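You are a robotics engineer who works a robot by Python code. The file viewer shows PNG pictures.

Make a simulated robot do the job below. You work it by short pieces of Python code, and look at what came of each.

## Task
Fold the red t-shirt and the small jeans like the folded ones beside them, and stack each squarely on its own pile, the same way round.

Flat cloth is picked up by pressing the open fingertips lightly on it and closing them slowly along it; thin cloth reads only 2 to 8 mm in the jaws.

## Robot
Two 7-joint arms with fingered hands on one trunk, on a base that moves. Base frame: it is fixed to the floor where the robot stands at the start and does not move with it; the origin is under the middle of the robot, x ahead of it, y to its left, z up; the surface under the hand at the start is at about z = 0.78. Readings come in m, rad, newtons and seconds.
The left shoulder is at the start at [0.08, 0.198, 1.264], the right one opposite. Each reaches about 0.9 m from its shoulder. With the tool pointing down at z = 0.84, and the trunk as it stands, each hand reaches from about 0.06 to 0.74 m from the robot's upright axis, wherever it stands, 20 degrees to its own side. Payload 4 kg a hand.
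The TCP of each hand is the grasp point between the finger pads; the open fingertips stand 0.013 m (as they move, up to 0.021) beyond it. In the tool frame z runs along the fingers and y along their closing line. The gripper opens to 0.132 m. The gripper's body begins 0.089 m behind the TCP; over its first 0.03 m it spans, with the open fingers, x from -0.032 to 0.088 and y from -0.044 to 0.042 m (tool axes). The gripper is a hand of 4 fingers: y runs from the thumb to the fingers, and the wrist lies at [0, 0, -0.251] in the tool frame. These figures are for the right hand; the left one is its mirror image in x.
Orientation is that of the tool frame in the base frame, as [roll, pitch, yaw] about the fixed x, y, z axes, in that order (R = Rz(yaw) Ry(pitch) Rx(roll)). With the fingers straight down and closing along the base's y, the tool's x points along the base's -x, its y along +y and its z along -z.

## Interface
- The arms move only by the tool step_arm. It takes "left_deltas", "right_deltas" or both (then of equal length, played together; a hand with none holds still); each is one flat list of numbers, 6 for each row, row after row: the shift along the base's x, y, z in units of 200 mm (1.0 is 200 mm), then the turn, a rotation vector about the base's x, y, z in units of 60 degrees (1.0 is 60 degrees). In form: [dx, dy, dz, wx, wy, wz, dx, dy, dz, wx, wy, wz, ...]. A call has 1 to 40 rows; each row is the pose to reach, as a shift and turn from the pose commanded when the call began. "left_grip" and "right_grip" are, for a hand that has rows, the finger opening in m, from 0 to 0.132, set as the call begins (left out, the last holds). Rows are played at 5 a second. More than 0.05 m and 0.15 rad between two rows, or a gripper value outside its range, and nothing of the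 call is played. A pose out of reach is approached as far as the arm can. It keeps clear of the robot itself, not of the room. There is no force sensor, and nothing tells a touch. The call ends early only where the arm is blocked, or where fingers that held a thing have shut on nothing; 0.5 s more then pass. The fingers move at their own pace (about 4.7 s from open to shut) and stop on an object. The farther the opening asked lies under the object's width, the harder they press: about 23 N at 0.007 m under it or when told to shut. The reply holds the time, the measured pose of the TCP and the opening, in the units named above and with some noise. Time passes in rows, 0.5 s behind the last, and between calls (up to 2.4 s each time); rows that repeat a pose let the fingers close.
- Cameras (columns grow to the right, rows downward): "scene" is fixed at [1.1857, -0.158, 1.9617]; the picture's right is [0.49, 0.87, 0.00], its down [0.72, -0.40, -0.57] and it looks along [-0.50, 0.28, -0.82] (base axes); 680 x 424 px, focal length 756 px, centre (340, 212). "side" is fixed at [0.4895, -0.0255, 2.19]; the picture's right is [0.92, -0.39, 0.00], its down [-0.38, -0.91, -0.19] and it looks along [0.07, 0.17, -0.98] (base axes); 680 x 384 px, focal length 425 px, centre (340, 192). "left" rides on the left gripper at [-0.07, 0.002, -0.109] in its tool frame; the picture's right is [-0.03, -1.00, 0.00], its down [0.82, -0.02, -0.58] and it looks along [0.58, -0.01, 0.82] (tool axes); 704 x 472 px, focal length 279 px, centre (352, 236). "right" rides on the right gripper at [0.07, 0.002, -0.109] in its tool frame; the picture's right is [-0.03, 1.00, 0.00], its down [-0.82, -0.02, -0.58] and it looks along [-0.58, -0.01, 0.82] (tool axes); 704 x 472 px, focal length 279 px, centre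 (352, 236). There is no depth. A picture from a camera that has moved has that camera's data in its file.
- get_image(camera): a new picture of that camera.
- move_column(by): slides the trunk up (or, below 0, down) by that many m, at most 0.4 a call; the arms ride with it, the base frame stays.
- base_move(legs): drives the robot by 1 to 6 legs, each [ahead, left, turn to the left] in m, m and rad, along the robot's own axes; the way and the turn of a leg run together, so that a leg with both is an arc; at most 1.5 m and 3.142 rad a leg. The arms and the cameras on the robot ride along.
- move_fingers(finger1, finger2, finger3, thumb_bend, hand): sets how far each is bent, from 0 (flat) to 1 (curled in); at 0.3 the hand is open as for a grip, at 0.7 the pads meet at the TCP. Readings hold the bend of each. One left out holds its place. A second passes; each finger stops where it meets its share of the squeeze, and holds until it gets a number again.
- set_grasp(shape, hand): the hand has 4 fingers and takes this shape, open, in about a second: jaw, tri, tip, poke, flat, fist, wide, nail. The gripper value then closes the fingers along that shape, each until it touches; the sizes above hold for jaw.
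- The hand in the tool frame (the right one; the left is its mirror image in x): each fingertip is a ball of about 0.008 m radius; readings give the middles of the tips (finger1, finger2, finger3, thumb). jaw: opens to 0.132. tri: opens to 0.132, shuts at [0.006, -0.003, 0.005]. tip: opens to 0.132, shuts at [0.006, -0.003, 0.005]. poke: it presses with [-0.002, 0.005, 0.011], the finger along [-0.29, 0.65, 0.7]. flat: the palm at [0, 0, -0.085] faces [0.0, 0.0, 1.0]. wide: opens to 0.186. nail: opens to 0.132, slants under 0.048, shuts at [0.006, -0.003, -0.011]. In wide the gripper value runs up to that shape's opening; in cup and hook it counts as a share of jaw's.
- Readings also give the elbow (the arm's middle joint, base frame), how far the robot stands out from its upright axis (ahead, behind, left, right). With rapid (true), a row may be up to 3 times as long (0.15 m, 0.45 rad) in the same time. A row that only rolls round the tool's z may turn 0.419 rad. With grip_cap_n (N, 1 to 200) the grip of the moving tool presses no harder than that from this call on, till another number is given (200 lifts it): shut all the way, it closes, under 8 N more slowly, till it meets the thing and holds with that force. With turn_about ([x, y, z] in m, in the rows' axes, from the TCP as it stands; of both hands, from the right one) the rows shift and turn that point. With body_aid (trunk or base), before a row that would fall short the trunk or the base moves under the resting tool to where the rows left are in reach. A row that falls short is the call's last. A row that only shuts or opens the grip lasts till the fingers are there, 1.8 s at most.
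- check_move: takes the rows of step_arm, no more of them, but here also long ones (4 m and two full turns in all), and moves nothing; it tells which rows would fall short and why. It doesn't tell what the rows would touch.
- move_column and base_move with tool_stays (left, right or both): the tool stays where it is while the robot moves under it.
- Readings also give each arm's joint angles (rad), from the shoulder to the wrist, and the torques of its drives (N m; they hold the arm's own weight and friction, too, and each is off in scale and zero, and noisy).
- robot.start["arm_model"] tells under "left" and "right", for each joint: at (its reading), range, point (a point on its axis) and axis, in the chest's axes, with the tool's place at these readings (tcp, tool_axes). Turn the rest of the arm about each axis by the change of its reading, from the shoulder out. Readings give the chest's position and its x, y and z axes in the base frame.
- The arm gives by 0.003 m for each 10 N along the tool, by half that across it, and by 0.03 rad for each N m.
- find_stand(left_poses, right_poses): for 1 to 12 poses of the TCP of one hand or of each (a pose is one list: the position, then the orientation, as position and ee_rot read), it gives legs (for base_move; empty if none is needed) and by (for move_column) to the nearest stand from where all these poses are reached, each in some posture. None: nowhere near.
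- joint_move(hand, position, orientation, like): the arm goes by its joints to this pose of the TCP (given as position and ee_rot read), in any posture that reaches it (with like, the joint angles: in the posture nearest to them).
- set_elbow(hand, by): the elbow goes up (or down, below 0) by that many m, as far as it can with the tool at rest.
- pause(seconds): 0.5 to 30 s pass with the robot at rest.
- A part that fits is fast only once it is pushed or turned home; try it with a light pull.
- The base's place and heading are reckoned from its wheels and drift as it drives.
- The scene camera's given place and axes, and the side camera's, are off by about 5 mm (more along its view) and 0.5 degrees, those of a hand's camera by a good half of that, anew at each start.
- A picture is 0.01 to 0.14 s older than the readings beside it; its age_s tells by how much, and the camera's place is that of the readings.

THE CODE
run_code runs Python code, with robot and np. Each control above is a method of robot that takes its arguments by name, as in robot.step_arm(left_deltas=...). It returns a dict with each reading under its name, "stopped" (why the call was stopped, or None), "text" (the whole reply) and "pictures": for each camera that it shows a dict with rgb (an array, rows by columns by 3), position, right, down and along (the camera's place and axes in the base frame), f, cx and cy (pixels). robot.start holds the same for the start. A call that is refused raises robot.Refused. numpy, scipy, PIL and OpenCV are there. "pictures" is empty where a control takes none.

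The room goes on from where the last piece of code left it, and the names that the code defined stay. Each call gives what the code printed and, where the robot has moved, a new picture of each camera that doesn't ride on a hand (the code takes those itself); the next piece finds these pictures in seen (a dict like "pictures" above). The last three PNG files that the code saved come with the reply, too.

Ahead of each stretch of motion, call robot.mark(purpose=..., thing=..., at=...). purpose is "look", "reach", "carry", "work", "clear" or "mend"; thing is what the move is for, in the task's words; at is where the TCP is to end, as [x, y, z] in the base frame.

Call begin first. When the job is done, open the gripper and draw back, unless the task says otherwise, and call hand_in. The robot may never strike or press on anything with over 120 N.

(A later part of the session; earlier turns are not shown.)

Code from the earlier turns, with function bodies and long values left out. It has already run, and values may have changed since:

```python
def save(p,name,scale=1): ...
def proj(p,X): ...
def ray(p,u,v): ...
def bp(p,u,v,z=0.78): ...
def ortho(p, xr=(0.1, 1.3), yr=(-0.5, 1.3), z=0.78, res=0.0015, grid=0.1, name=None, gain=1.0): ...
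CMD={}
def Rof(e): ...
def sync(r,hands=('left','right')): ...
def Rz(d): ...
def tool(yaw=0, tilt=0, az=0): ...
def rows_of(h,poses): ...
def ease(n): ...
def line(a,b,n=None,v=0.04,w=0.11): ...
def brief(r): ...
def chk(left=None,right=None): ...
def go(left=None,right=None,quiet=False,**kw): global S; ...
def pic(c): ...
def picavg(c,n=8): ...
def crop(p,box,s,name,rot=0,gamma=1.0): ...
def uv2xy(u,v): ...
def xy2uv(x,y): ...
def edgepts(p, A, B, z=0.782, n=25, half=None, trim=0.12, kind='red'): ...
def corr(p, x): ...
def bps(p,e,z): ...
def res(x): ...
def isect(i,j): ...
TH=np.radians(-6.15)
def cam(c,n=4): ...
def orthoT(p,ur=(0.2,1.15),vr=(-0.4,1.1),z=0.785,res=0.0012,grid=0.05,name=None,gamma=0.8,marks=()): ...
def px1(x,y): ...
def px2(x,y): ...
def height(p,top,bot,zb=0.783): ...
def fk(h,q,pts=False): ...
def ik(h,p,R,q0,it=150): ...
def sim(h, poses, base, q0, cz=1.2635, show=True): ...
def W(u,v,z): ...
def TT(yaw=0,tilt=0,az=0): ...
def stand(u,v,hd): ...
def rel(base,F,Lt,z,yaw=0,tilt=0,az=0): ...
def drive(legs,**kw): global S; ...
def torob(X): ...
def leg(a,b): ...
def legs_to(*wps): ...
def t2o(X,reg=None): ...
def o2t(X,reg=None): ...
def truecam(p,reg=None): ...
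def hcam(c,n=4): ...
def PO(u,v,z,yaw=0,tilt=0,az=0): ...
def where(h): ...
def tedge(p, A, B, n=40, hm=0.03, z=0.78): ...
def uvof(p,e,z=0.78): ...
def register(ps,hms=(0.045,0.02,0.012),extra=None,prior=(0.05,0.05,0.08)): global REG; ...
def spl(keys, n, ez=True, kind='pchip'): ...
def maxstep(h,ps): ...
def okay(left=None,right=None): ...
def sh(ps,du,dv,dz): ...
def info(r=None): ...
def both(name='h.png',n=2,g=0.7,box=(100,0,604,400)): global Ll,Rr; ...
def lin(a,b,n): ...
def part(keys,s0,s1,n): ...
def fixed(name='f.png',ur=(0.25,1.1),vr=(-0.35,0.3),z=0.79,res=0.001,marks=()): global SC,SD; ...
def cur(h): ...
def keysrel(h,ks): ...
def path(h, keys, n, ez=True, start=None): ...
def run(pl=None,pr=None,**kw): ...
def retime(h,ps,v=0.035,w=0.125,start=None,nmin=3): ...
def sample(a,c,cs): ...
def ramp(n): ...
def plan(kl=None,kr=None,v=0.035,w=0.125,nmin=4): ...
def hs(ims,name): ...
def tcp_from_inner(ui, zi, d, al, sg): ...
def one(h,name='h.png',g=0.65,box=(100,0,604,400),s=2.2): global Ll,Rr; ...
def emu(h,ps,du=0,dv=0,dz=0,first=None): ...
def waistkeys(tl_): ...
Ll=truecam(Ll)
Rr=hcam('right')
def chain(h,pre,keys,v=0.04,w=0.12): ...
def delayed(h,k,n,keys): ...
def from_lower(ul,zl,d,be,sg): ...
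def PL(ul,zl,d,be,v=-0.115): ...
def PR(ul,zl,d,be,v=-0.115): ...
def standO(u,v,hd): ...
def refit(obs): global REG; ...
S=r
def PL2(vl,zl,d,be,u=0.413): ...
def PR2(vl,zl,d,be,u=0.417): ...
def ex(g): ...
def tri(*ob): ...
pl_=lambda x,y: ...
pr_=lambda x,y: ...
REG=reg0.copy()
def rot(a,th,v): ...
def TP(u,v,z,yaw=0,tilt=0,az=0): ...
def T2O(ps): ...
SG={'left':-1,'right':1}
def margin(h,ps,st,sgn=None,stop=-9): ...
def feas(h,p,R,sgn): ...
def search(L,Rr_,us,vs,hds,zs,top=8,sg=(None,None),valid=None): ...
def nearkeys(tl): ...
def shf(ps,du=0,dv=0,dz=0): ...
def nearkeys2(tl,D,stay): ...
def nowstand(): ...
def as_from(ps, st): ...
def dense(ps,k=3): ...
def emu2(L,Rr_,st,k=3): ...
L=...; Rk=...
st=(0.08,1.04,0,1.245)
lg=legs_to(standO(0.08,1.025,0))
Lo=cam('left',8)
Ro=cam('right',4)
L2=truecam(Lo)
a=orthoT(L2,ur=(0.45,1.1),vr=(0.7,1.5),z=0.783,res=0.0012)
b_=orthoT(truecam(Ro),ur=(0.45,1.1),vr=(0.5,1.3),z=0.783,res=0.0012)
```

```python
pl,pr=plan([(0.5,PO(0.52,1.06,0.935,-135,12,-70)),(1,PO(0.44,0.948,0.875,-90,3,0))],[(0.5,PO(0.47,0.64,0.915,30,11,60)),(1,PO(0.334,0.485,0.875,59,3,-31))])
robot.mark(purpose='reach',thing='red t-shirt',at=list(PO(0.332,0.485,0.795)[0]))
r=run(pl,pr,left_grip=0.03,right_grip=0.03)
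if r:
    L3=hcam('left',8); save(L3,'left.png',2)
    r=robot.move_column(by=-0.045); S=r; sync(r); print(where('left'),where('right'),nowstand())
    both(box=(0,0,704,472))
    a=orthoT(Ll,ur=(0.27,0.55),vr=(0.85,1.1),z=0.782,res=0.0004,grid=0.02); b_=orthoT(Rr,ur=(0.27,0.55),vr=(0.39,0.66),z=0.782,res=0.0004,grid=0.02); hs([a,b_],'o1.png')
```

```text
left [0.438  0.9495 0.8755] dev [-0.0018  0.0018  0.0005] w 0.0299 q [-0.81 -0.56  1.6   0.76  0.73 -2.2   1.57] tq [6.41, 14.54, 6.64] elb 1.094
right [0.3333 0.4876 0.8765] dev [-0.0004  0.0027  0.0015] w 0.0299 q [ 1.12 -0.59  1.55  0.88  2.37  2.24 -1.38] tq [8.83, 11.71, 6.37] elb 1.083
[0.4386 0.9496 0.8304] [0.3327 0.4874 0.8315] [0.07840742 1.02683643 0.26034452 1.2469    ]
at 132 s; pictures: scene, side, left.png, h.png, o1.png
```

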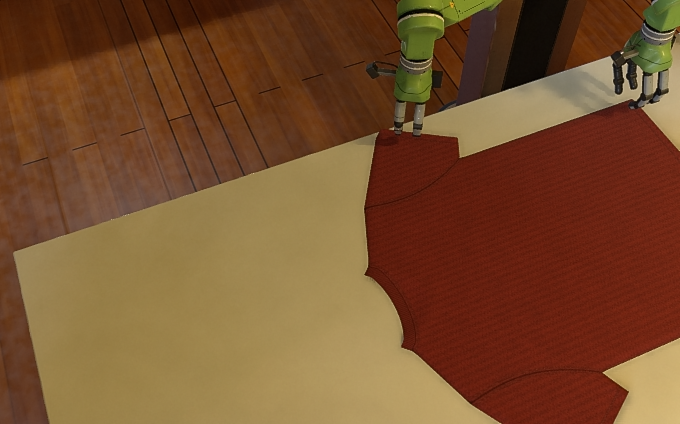

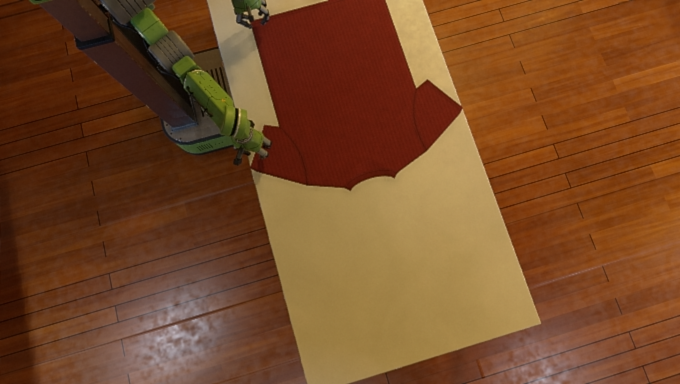

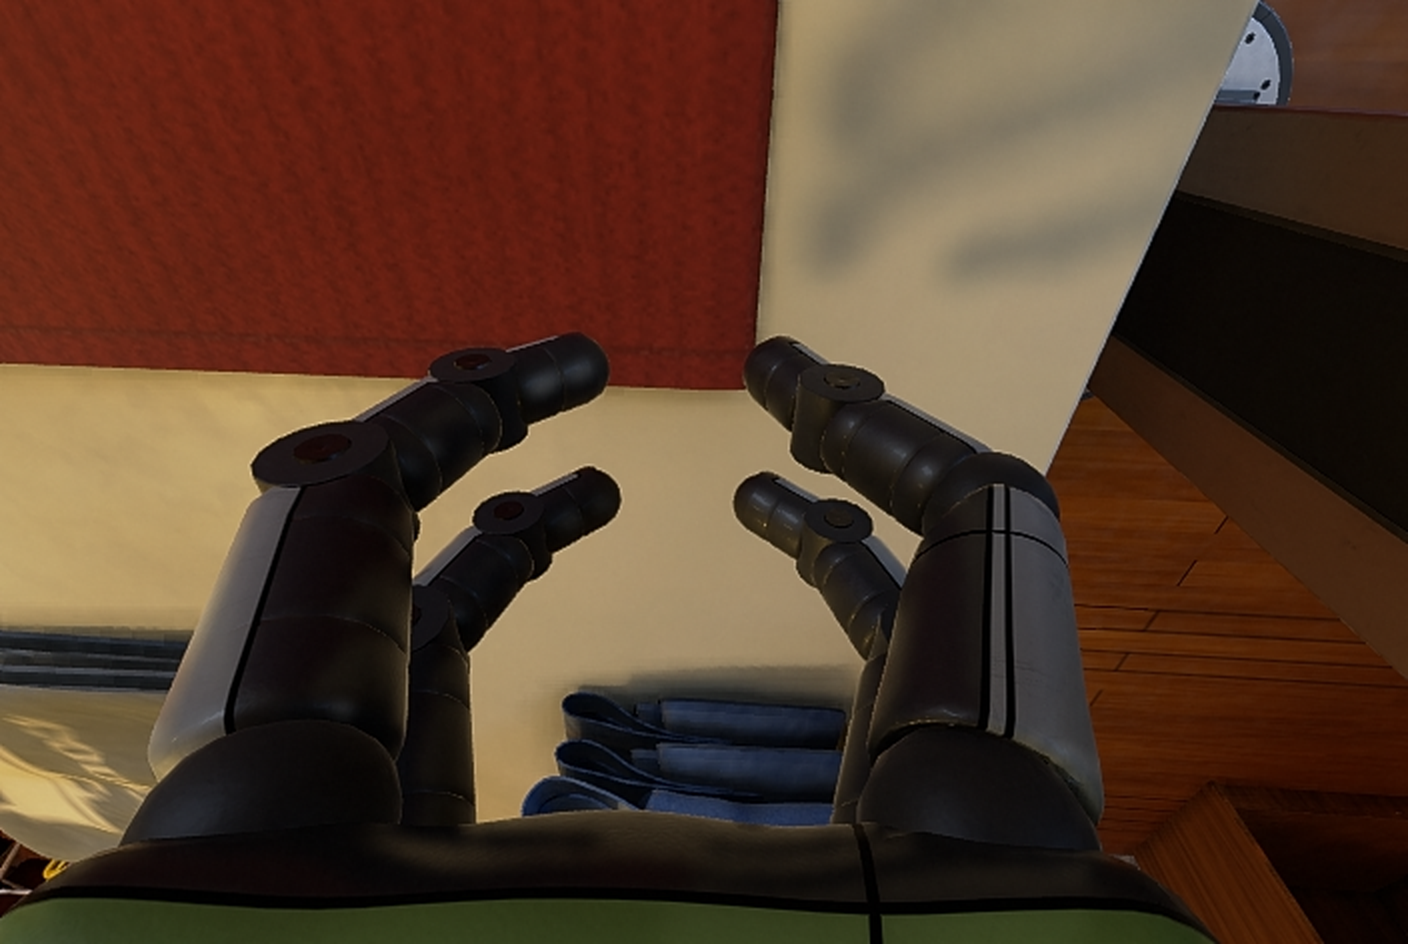

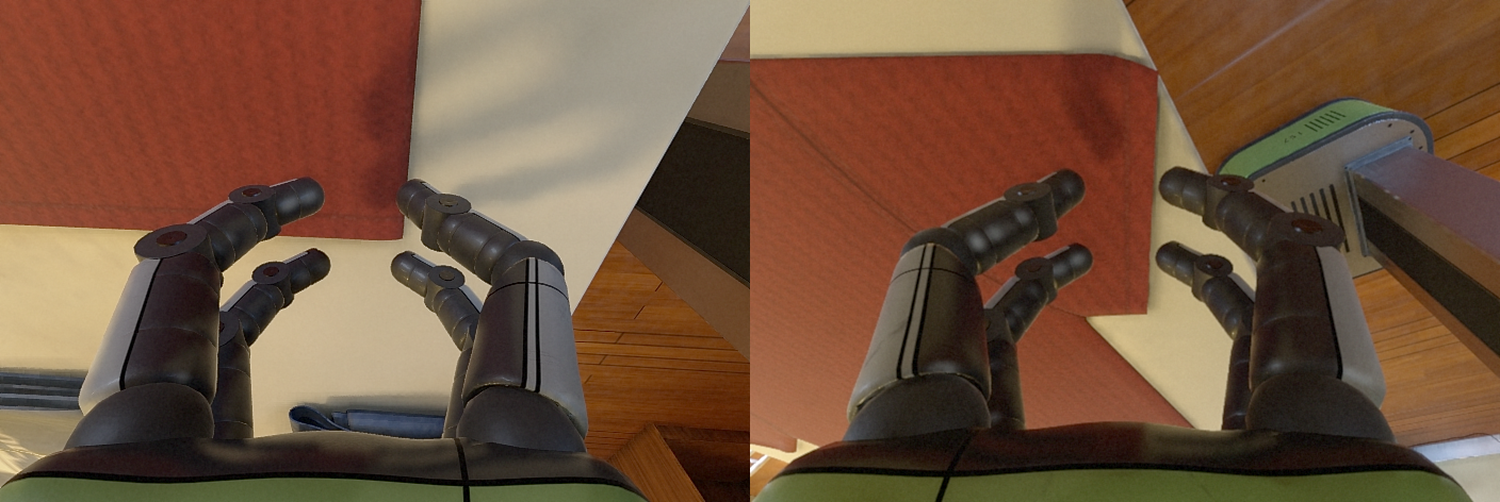

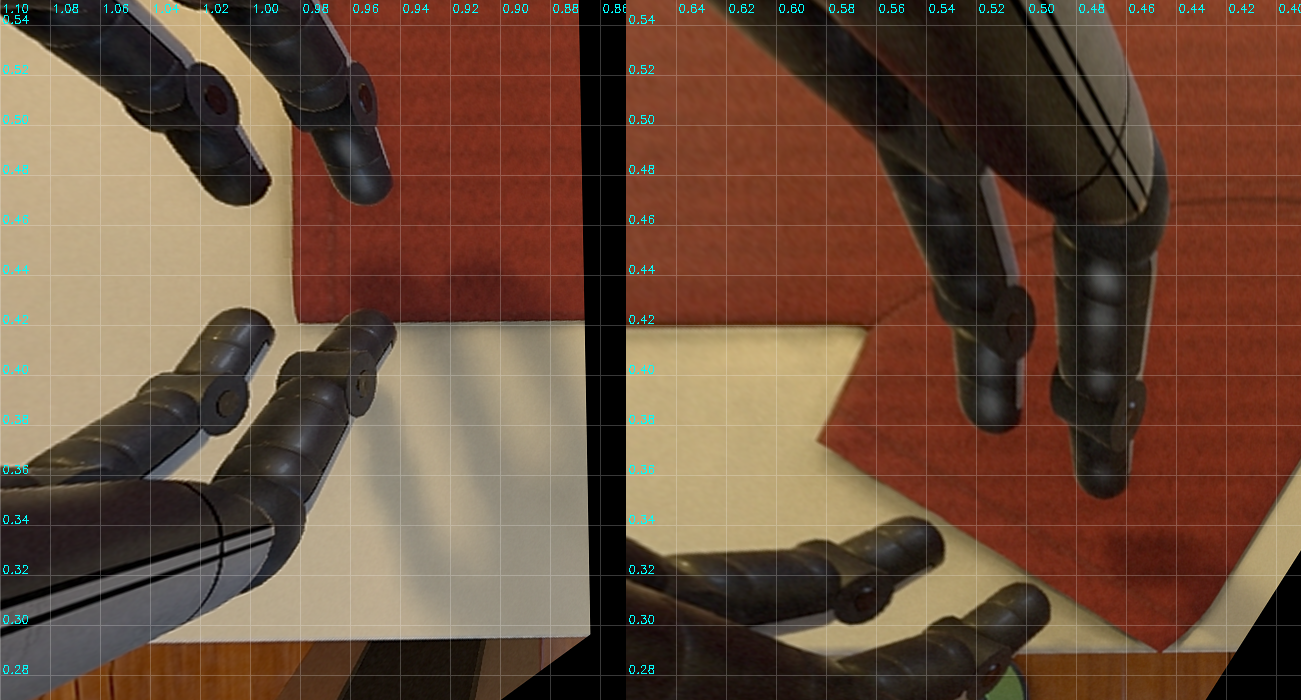

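```python
refit([((0.421,0.981),(0.419,0.980)),((0.374,0.584),(0.371,0.583)),((0.4195,0.60),(0.419,None)),((0.289,0.447),(0.286,0.447))])
pl,pr=plan([(1,PO(0.437,0.948,0.7935,-90,3,0))],[(1,PO(0.331,0.4857,0.7935,58.5,3,-31.5))],v=0.011)
r=run(pl,pr)
if r: both(box=(100,0,604,400)); crop(L3,(0,290,110,420),9,'c1.png',180,0.55)
```

```text
res [ 0.0004  0.0002  0.0008  0.0003 -0.0017  0.0005 -0.0006] REG [-0.003   0.0196 -0.0346] robot [0.077 1.027] 0.2
left [0.4368 0.9476 0.7955] dev [-0.0003 -0.0003  0.002 ] w 0.0299 q [-0.8  -0.52  1.48  0.79  0.69 -2.11  1.52] tq [4.95, 11.69, 5.55] elb 1.029
right [0.3305 0.4861 0.7954] dev [-0.0004  0.0004  0.0019] w 0.0302 q [ 1.12 -0.54  1.4   0.93  2.41  2.17 -1.33] tq [7.97, 10.21, 5.5] elb 1.016
at 133 s; pictures: scene, side, h.png, c1.png
```

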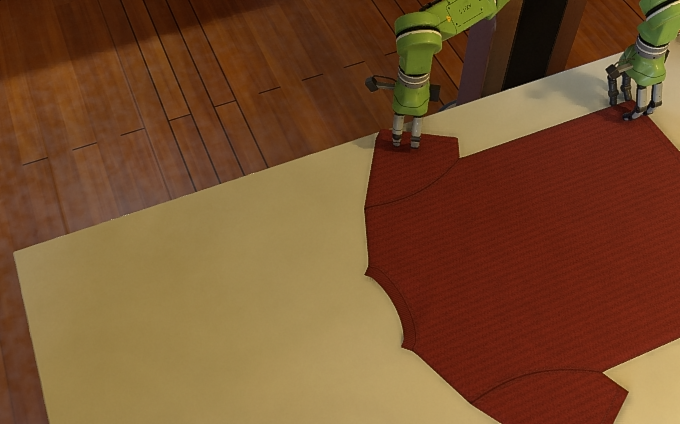

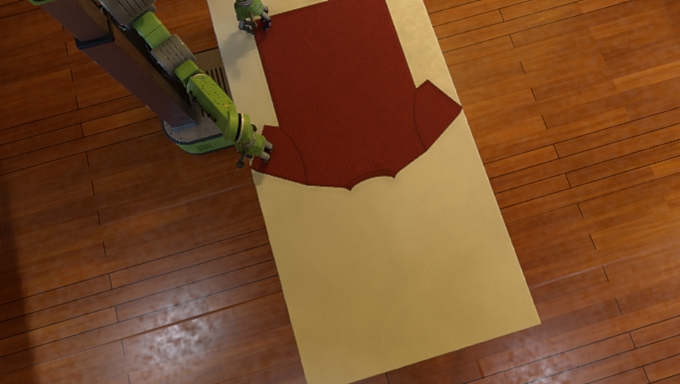

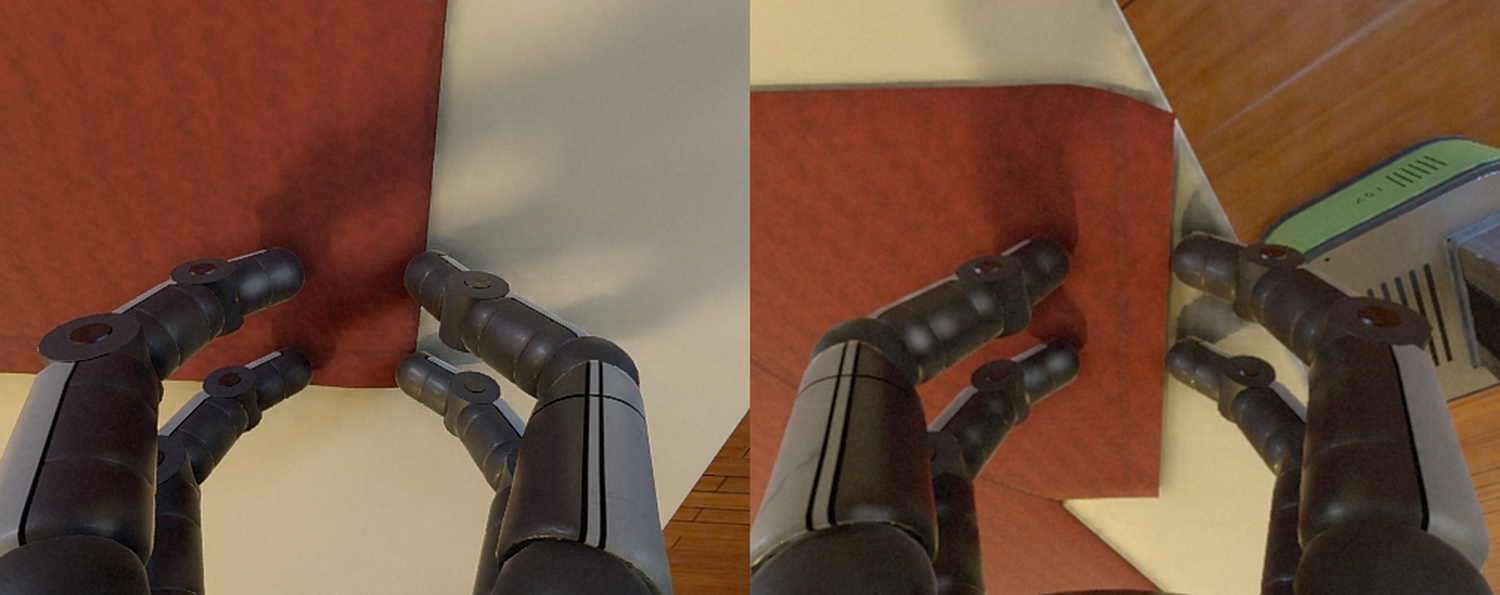

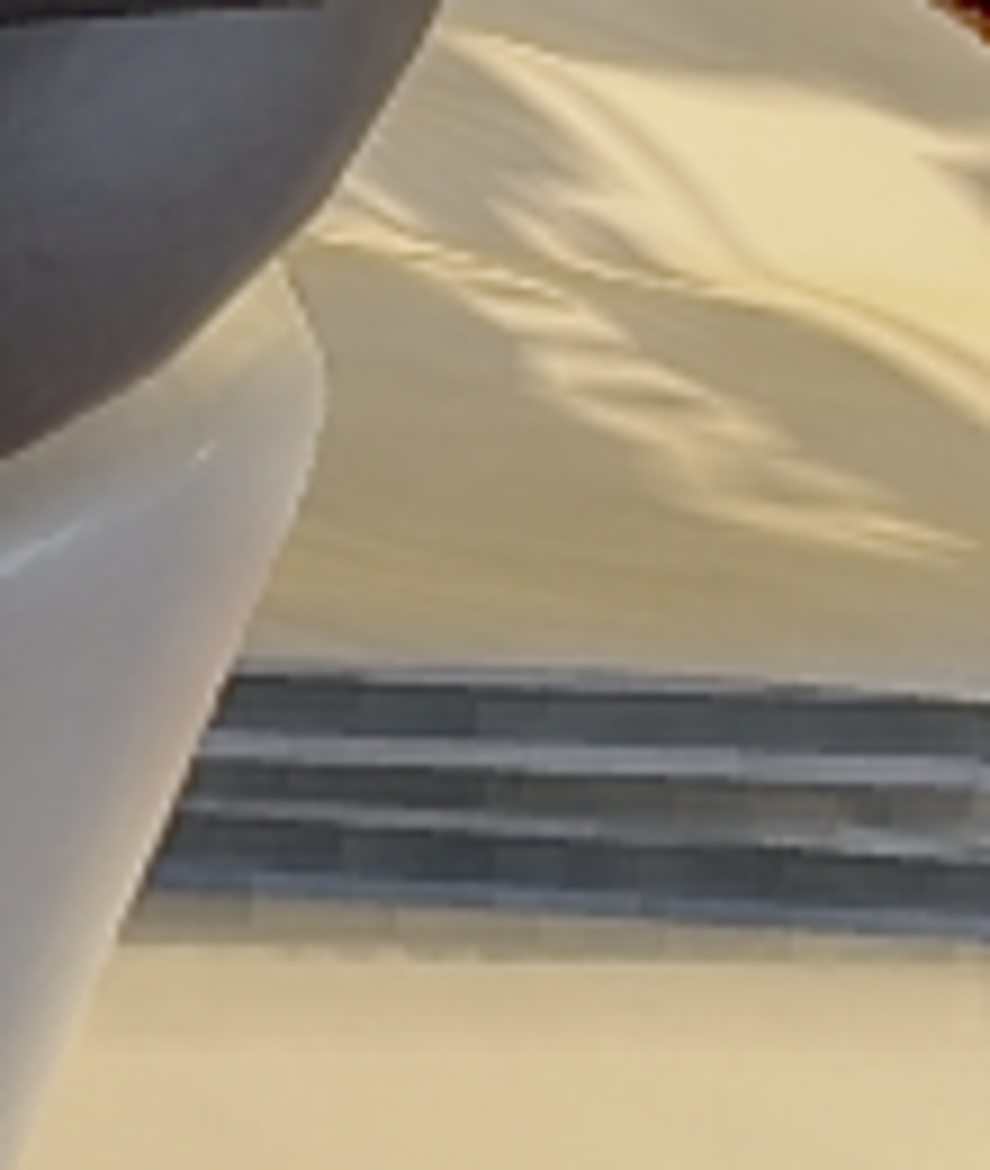

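```python
def pinch(c,azin,yaw,z,d0,al0,al1,d1=0.017,hold=2):
    # c: TCP (u,v) now; azin: direction from the edge into the cloth; the inner tip stays put
    e=np.array([np.cos(np.radians(azin)),np.sin(np.radians(azin))]); n=int(np.ceil((d0-d1)/0.0056)); out=[]
    s0,z0=tcp_from_inner(0,0,d0,al0,-1)
    for i in range(1,n+1):
        d=max(d1,d0-0.0056*i); al=al0+(al1-al0)*i/n; s,zz=tcp_from_inner(0,0,d,al,-1); p=np.array(c)+e*(s-s0)
        out.append(PO(p[0],p[1],z+zz-z0,yaw,al,azin))
    return out+out[-1:]*hold
pl=pinch((0.437,0.948),0,-90,0.7935,0.046,3,9); pr=pinch((0.331,0.4857),-31.5,58.5,0.7935,0.046,3,9)
robot.mark(purpose='work',thing='red t-shirt',at=list(pr[-1][0]))
r=run(pl,pr,left_grip=0.0,right_grip=0.0)
if r: both(box=(100,0,604,400))
```

```text
left [0.4501 0.9473 0.7967] dev [-0.001  -0.0005  0.0034] w 0.0 q [-0.83 -0.55  1.44  0.87  0.57 -2.03  1.49] tq [3.81, 10.68, 5.28] elb 1.022
right [0.3427 0.4782 0.797 ] dev [-0.0002 -0.0001  0.0037] w 0.0 q [ 1.14 -0.56  1.35  1.02  2.53  2.07 -1.28] tq [5.93, 9.09, 5.03] elb 1.007
at 135 s; pictures: scene, side, h.png
```

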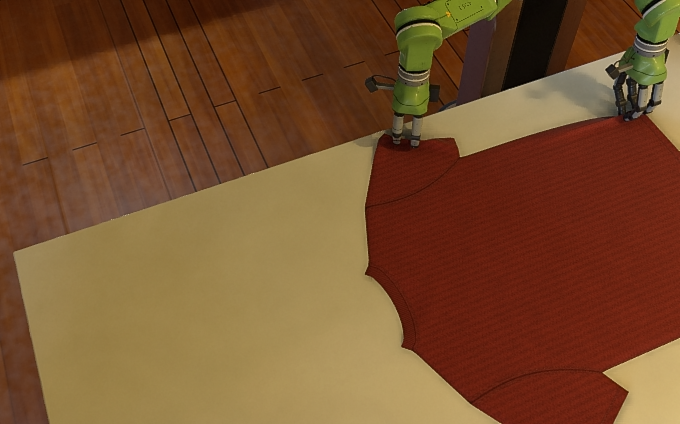

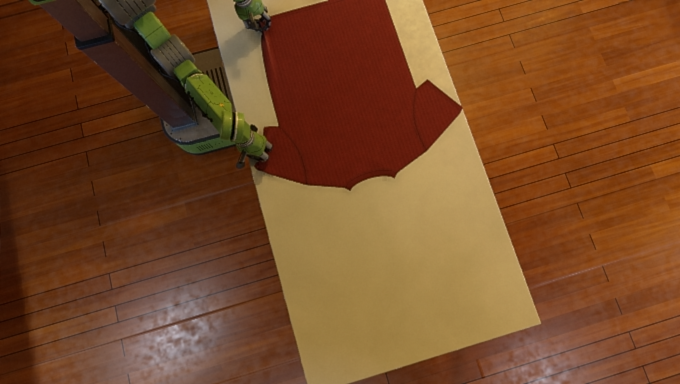

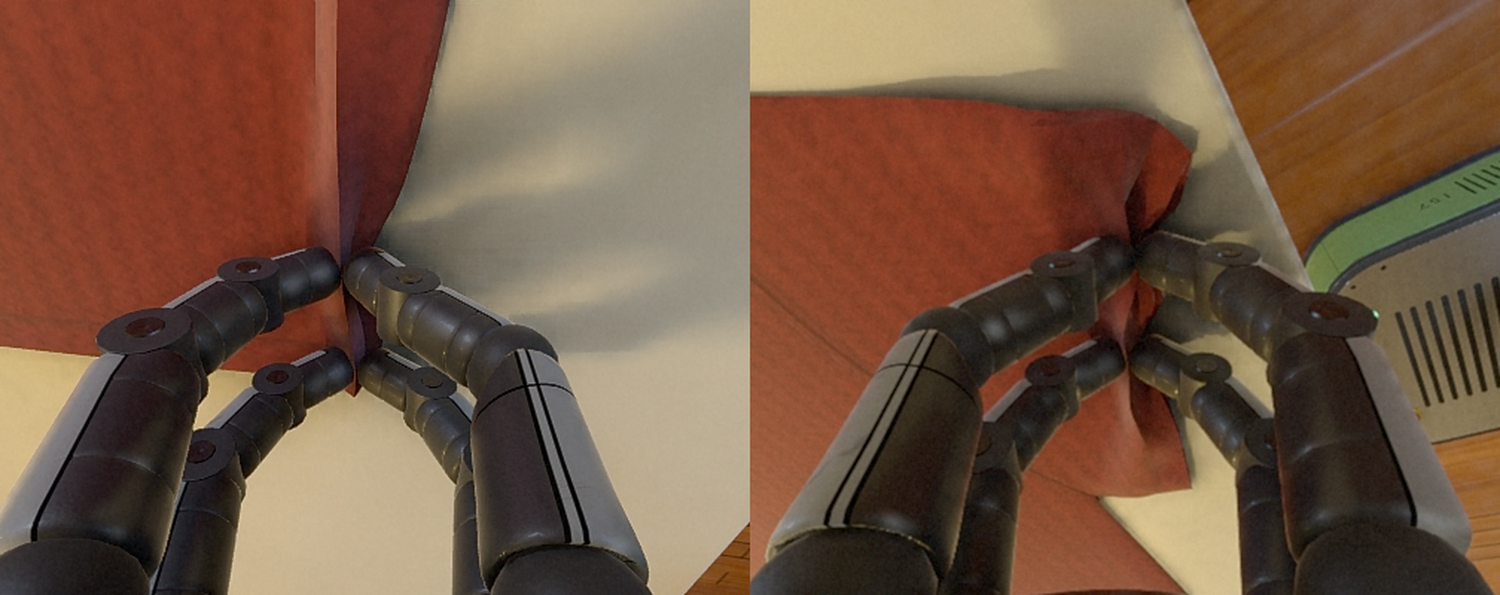

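```python
pl,pr=plan([(0.5,PO(0.456,0.948,0.82,-90,3,0)),(1,PO(0.469,0.948,0.841,-90,8,180))],[(0.15,PO(0.352,0.478,0.82,60,7,-35)),(0.55,PO(0.40,0.478,0.888,70,5,-70)),(1,PO(0.47,0.478,0.932,88,10,-120))],v=0.02,w=0.1)
robot.mark(purpose='work',thing='red t-shirt',at=list(PO(0.708,0.478,0.81)[0]))
r=run(pl,pr)
if r: both(box=(0,0,704,472)); SC=cam('scene'); crop(SC,(340,40,680,300),4,'scene.png',0,0.7)
```

```text
left [0.4687 0.9482 0.8411] dev [-0.0003  0.0002  0.0001] w 0.0 q [-0.67 -0.25  1.55  0.46  0.98 -2.37  1.58] tq [9.53, 14.47, 6.38] elb 1.069
right [0.4699 0.478  0.9316] dev [-0.0001  0.     -0.0004] w 0.0 q [ 0.76 -0.07  1.55  0.49  2.    2.48 -1.76] tq [14.84, 11.92, 6.12] elb 1.095
at 140 s; pictures: scene, side, h.png, scene.png
```

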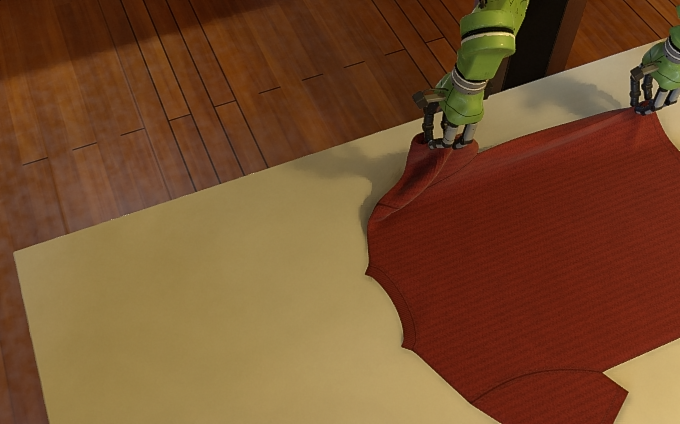

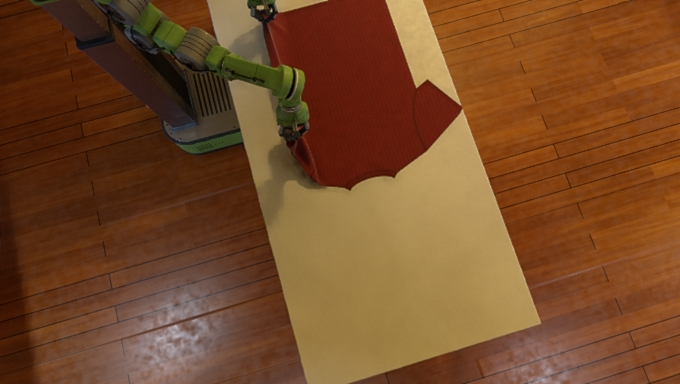

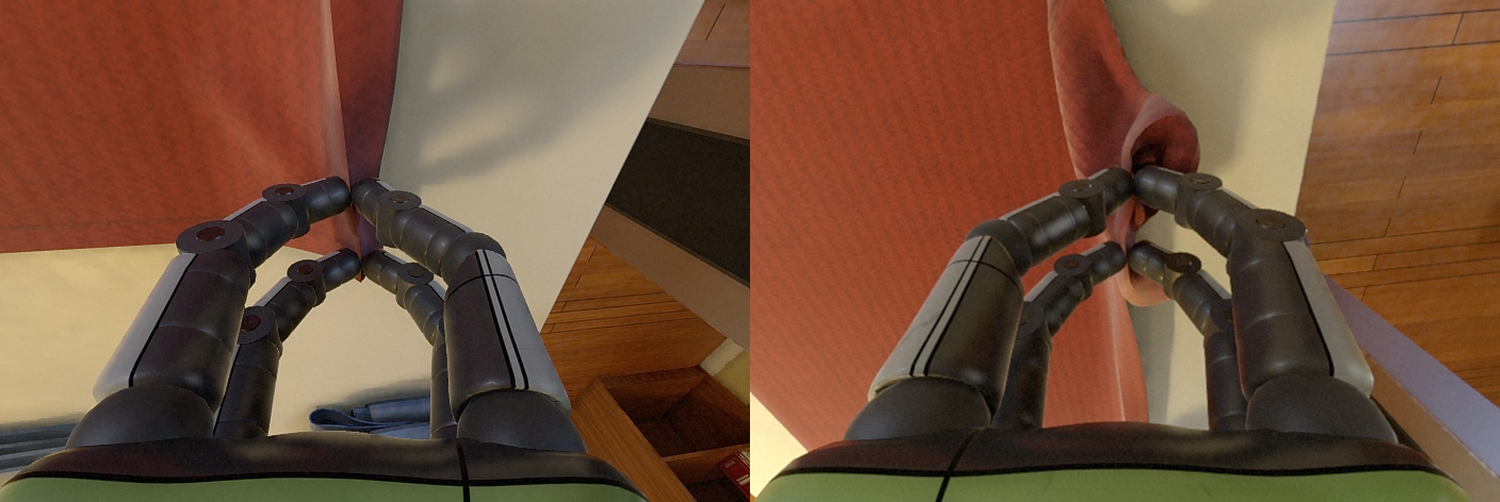

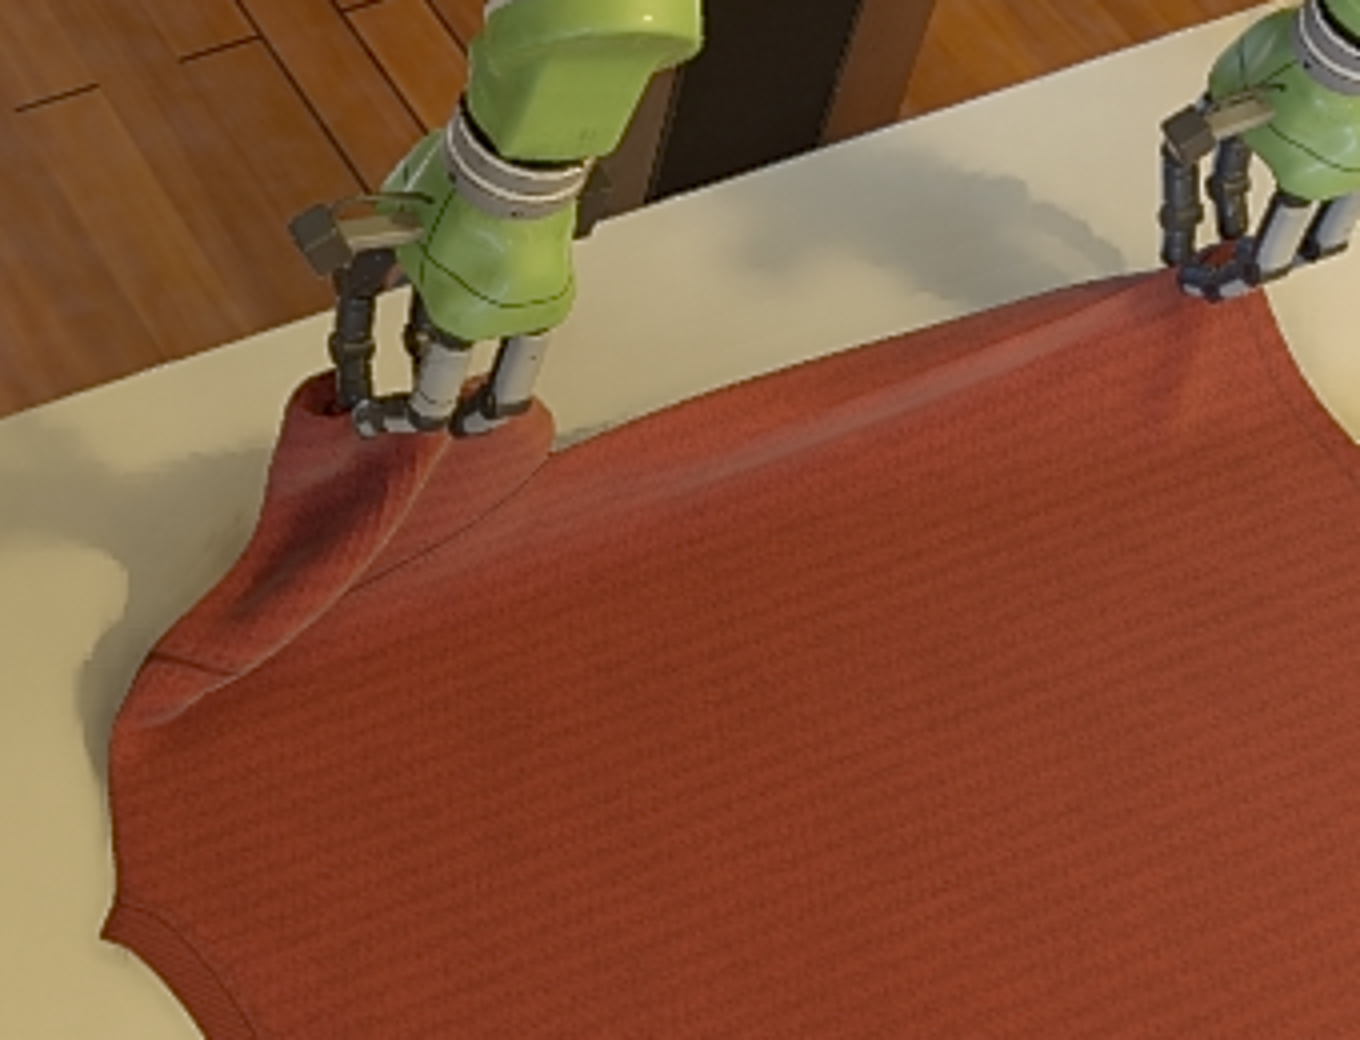

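```python
n=nowstand(); lg=legs_to(standO(n[0]+0.12,n[1],n[2])); print(np.round(lg,4))
r=drive(lg); print(nowstand(),where('left'),where('right'))
both(box=(0,0,704,472)); fixed('f.png',ur=(0.27,0.95),vr=(0.25,1.05),res=0.0011,z=0.783); crop(SC,(340,40,680,300),4,'scene.png',0,0.7)
```

```text
[[ 0.12   -0.0004  0.    ]]
time 141.7 | stopped None
left_position [0.7152, 0.8752, 0.8413] | left_ee_rot [-3.002, 0.007, 1.428] | left_grip_width 0.0
left_joint angles [-0.667, -0.251, 1.552, 0.459, 0.981, -2.367, 1.578]
right_position [0.6498, 0.4089, 0.9316] | right_ee_rot [3.058, -0.148, -1.742] | right_grip_width 0.0
right_joint angles [0.754, -0.066, 1.553, 0.482, 1.988, 2.491, -1.761]
robot x, y, heading [0.3393, 1.0053, -0.143] | chest position [0.3422, 1.0039, 1.2422]
[ 0.19945421  1.02423911 -0.06101571  1.2422    ] [0.59   0.9486 0.8413] [0.5912 0.4778 0.9316]
at 142 s; pictures: scene, side, h.png, f.png, scene.png
```

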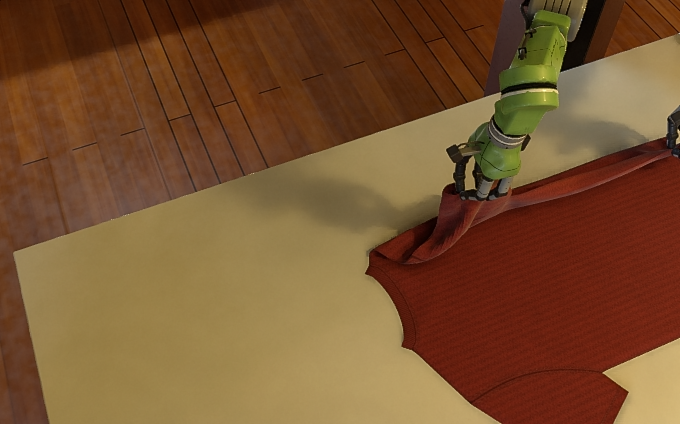

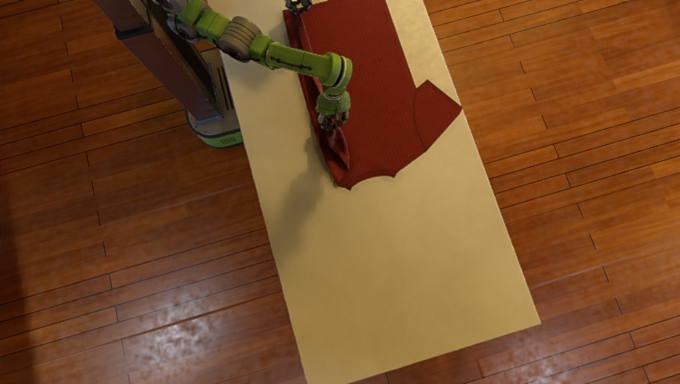

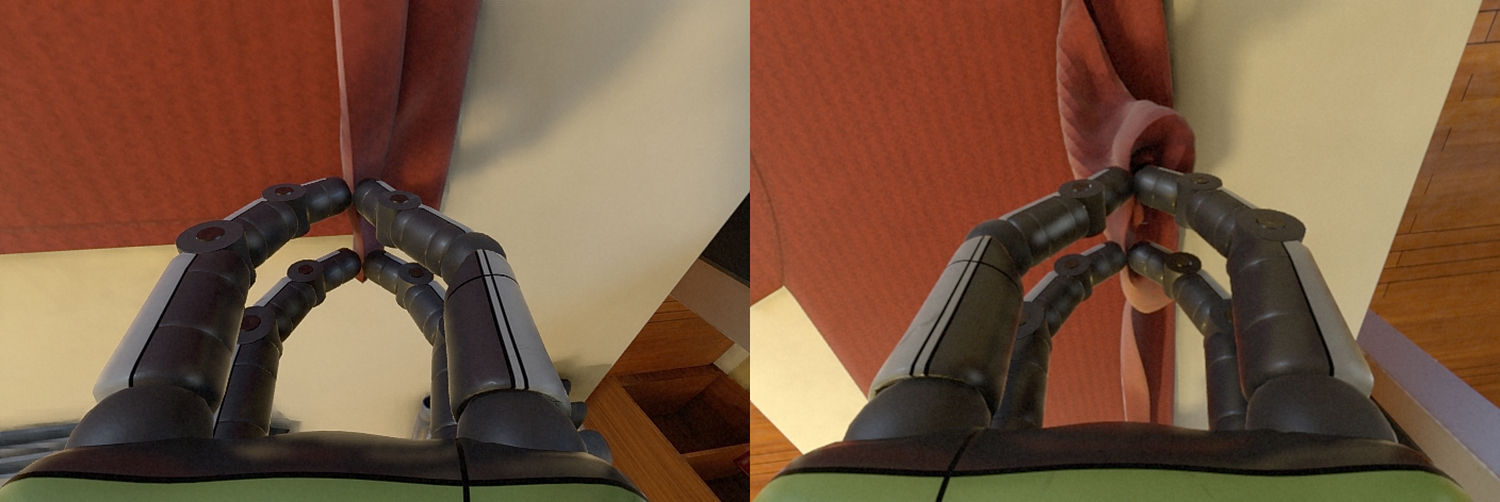

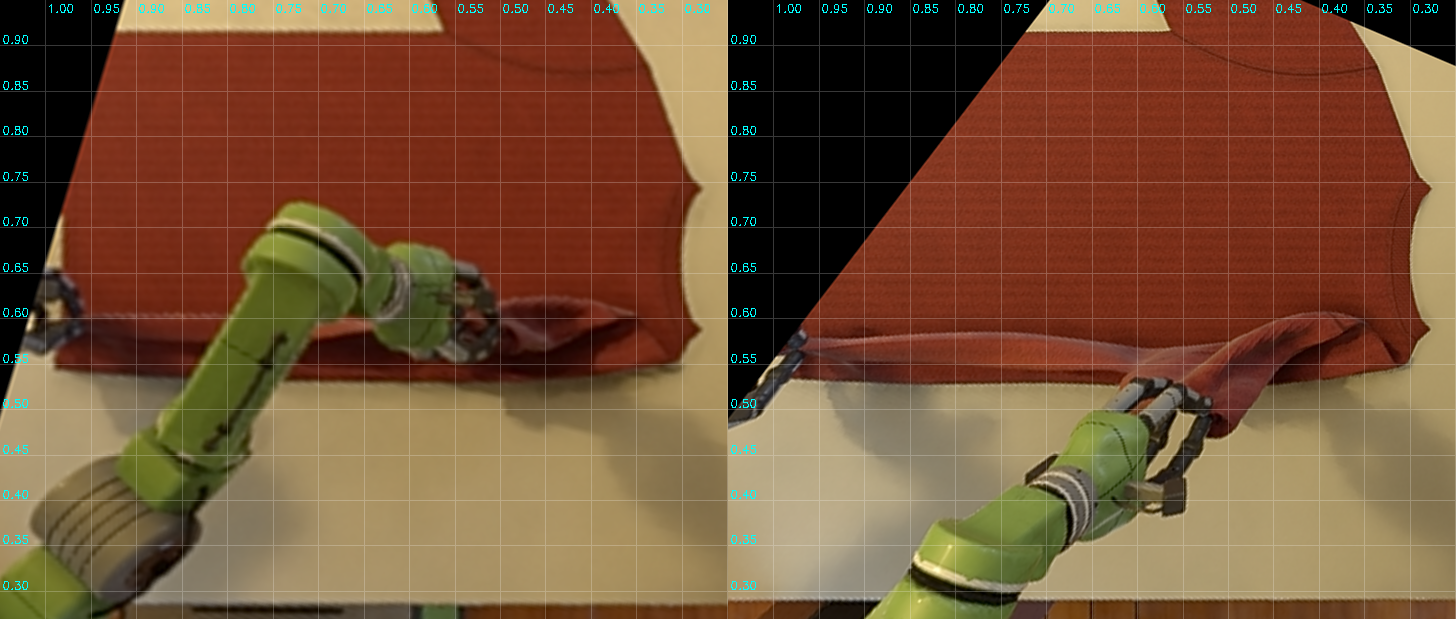

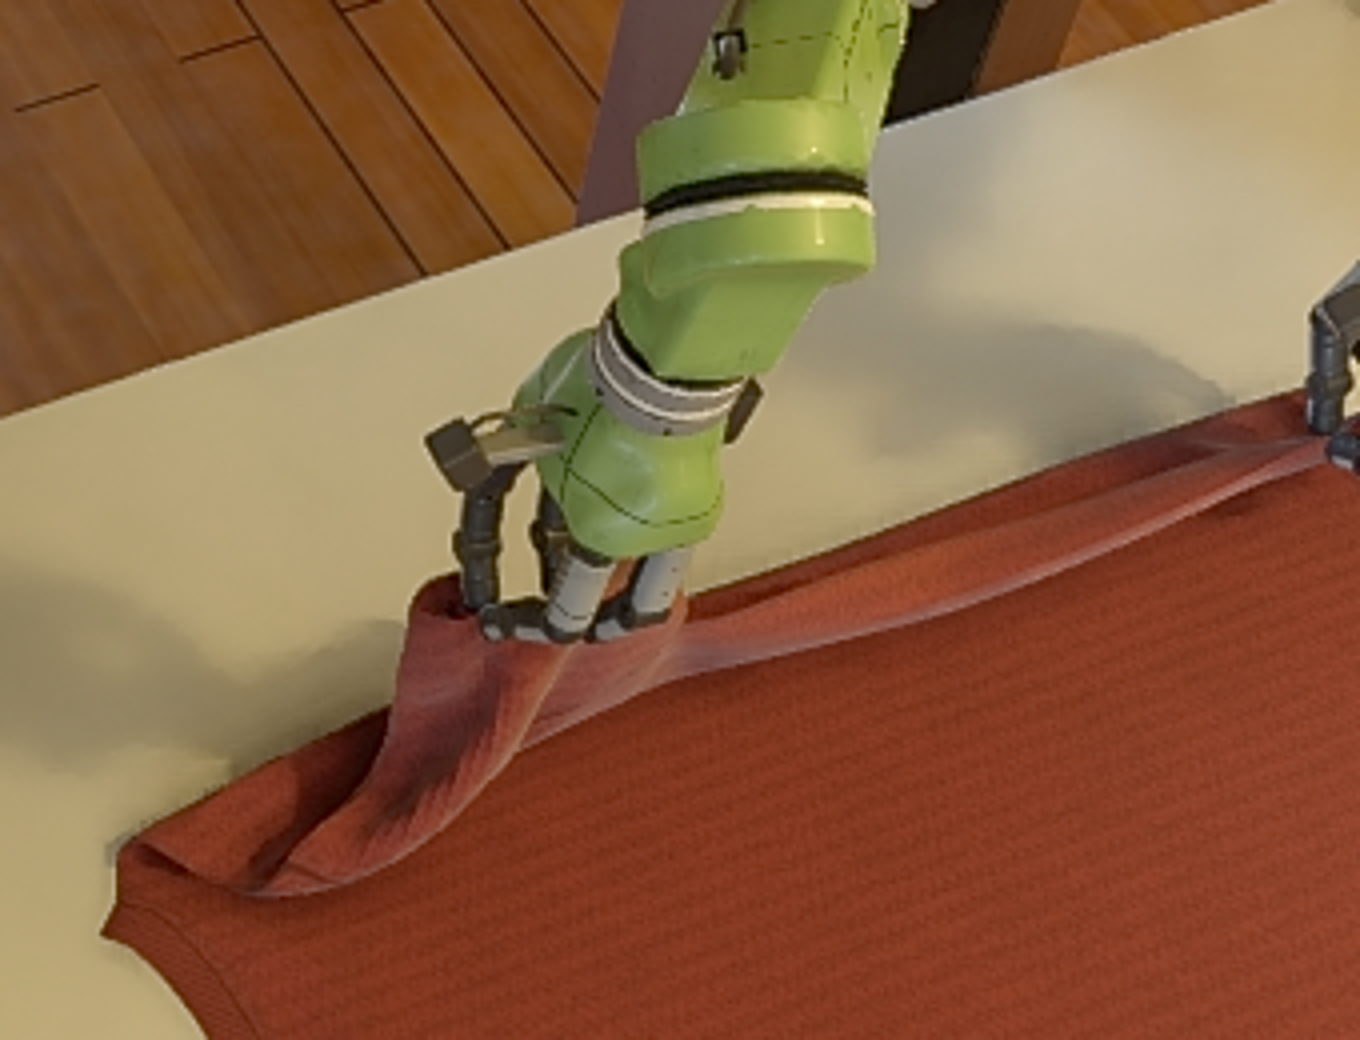

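```python
pl,pr=plan([(0.5,PO(0.606,0.949,0.827,-90,18,180)),(1,PO(0.617,0.950,0.806,-90,27,180))],[(0.45,PO(0.66,0.478,0.885,104,17,-138)),(1,PO(0.714,0.477,0.810,121,24,211))],v=0.018,w=0.09)
r=run(pl,pr)
if r: both(box=(0,0,704,472)); fixed('f.png',ur=(0.4,0.95),vr=(0.25,1.05),res=0.0011,z=0.787); crop(SC,(340,90,680,350),4,'scene.png',0,0.7)
```

```text
left [0.6164 0.9503 0.8063] dev [-0.0005  0.0004  0.0003] w 0.0 q [-0.54  0.29  1.11  0.12  1.2  -2.46  1.54] tq [12.85, 14.0, 6.23] elb 1.085
right [0.7136 0.4773 0.8104] dev [-0.0004  0.0003  0.0004] w 0.0 q [ 0.52  0.87  0.41  0.16  2.1   2.02 -1.72] tq [23.77, 11.35, 6.58] elb 1.117
at 146 s; pictures: scene, side, h.png, f.png, scene.png
```

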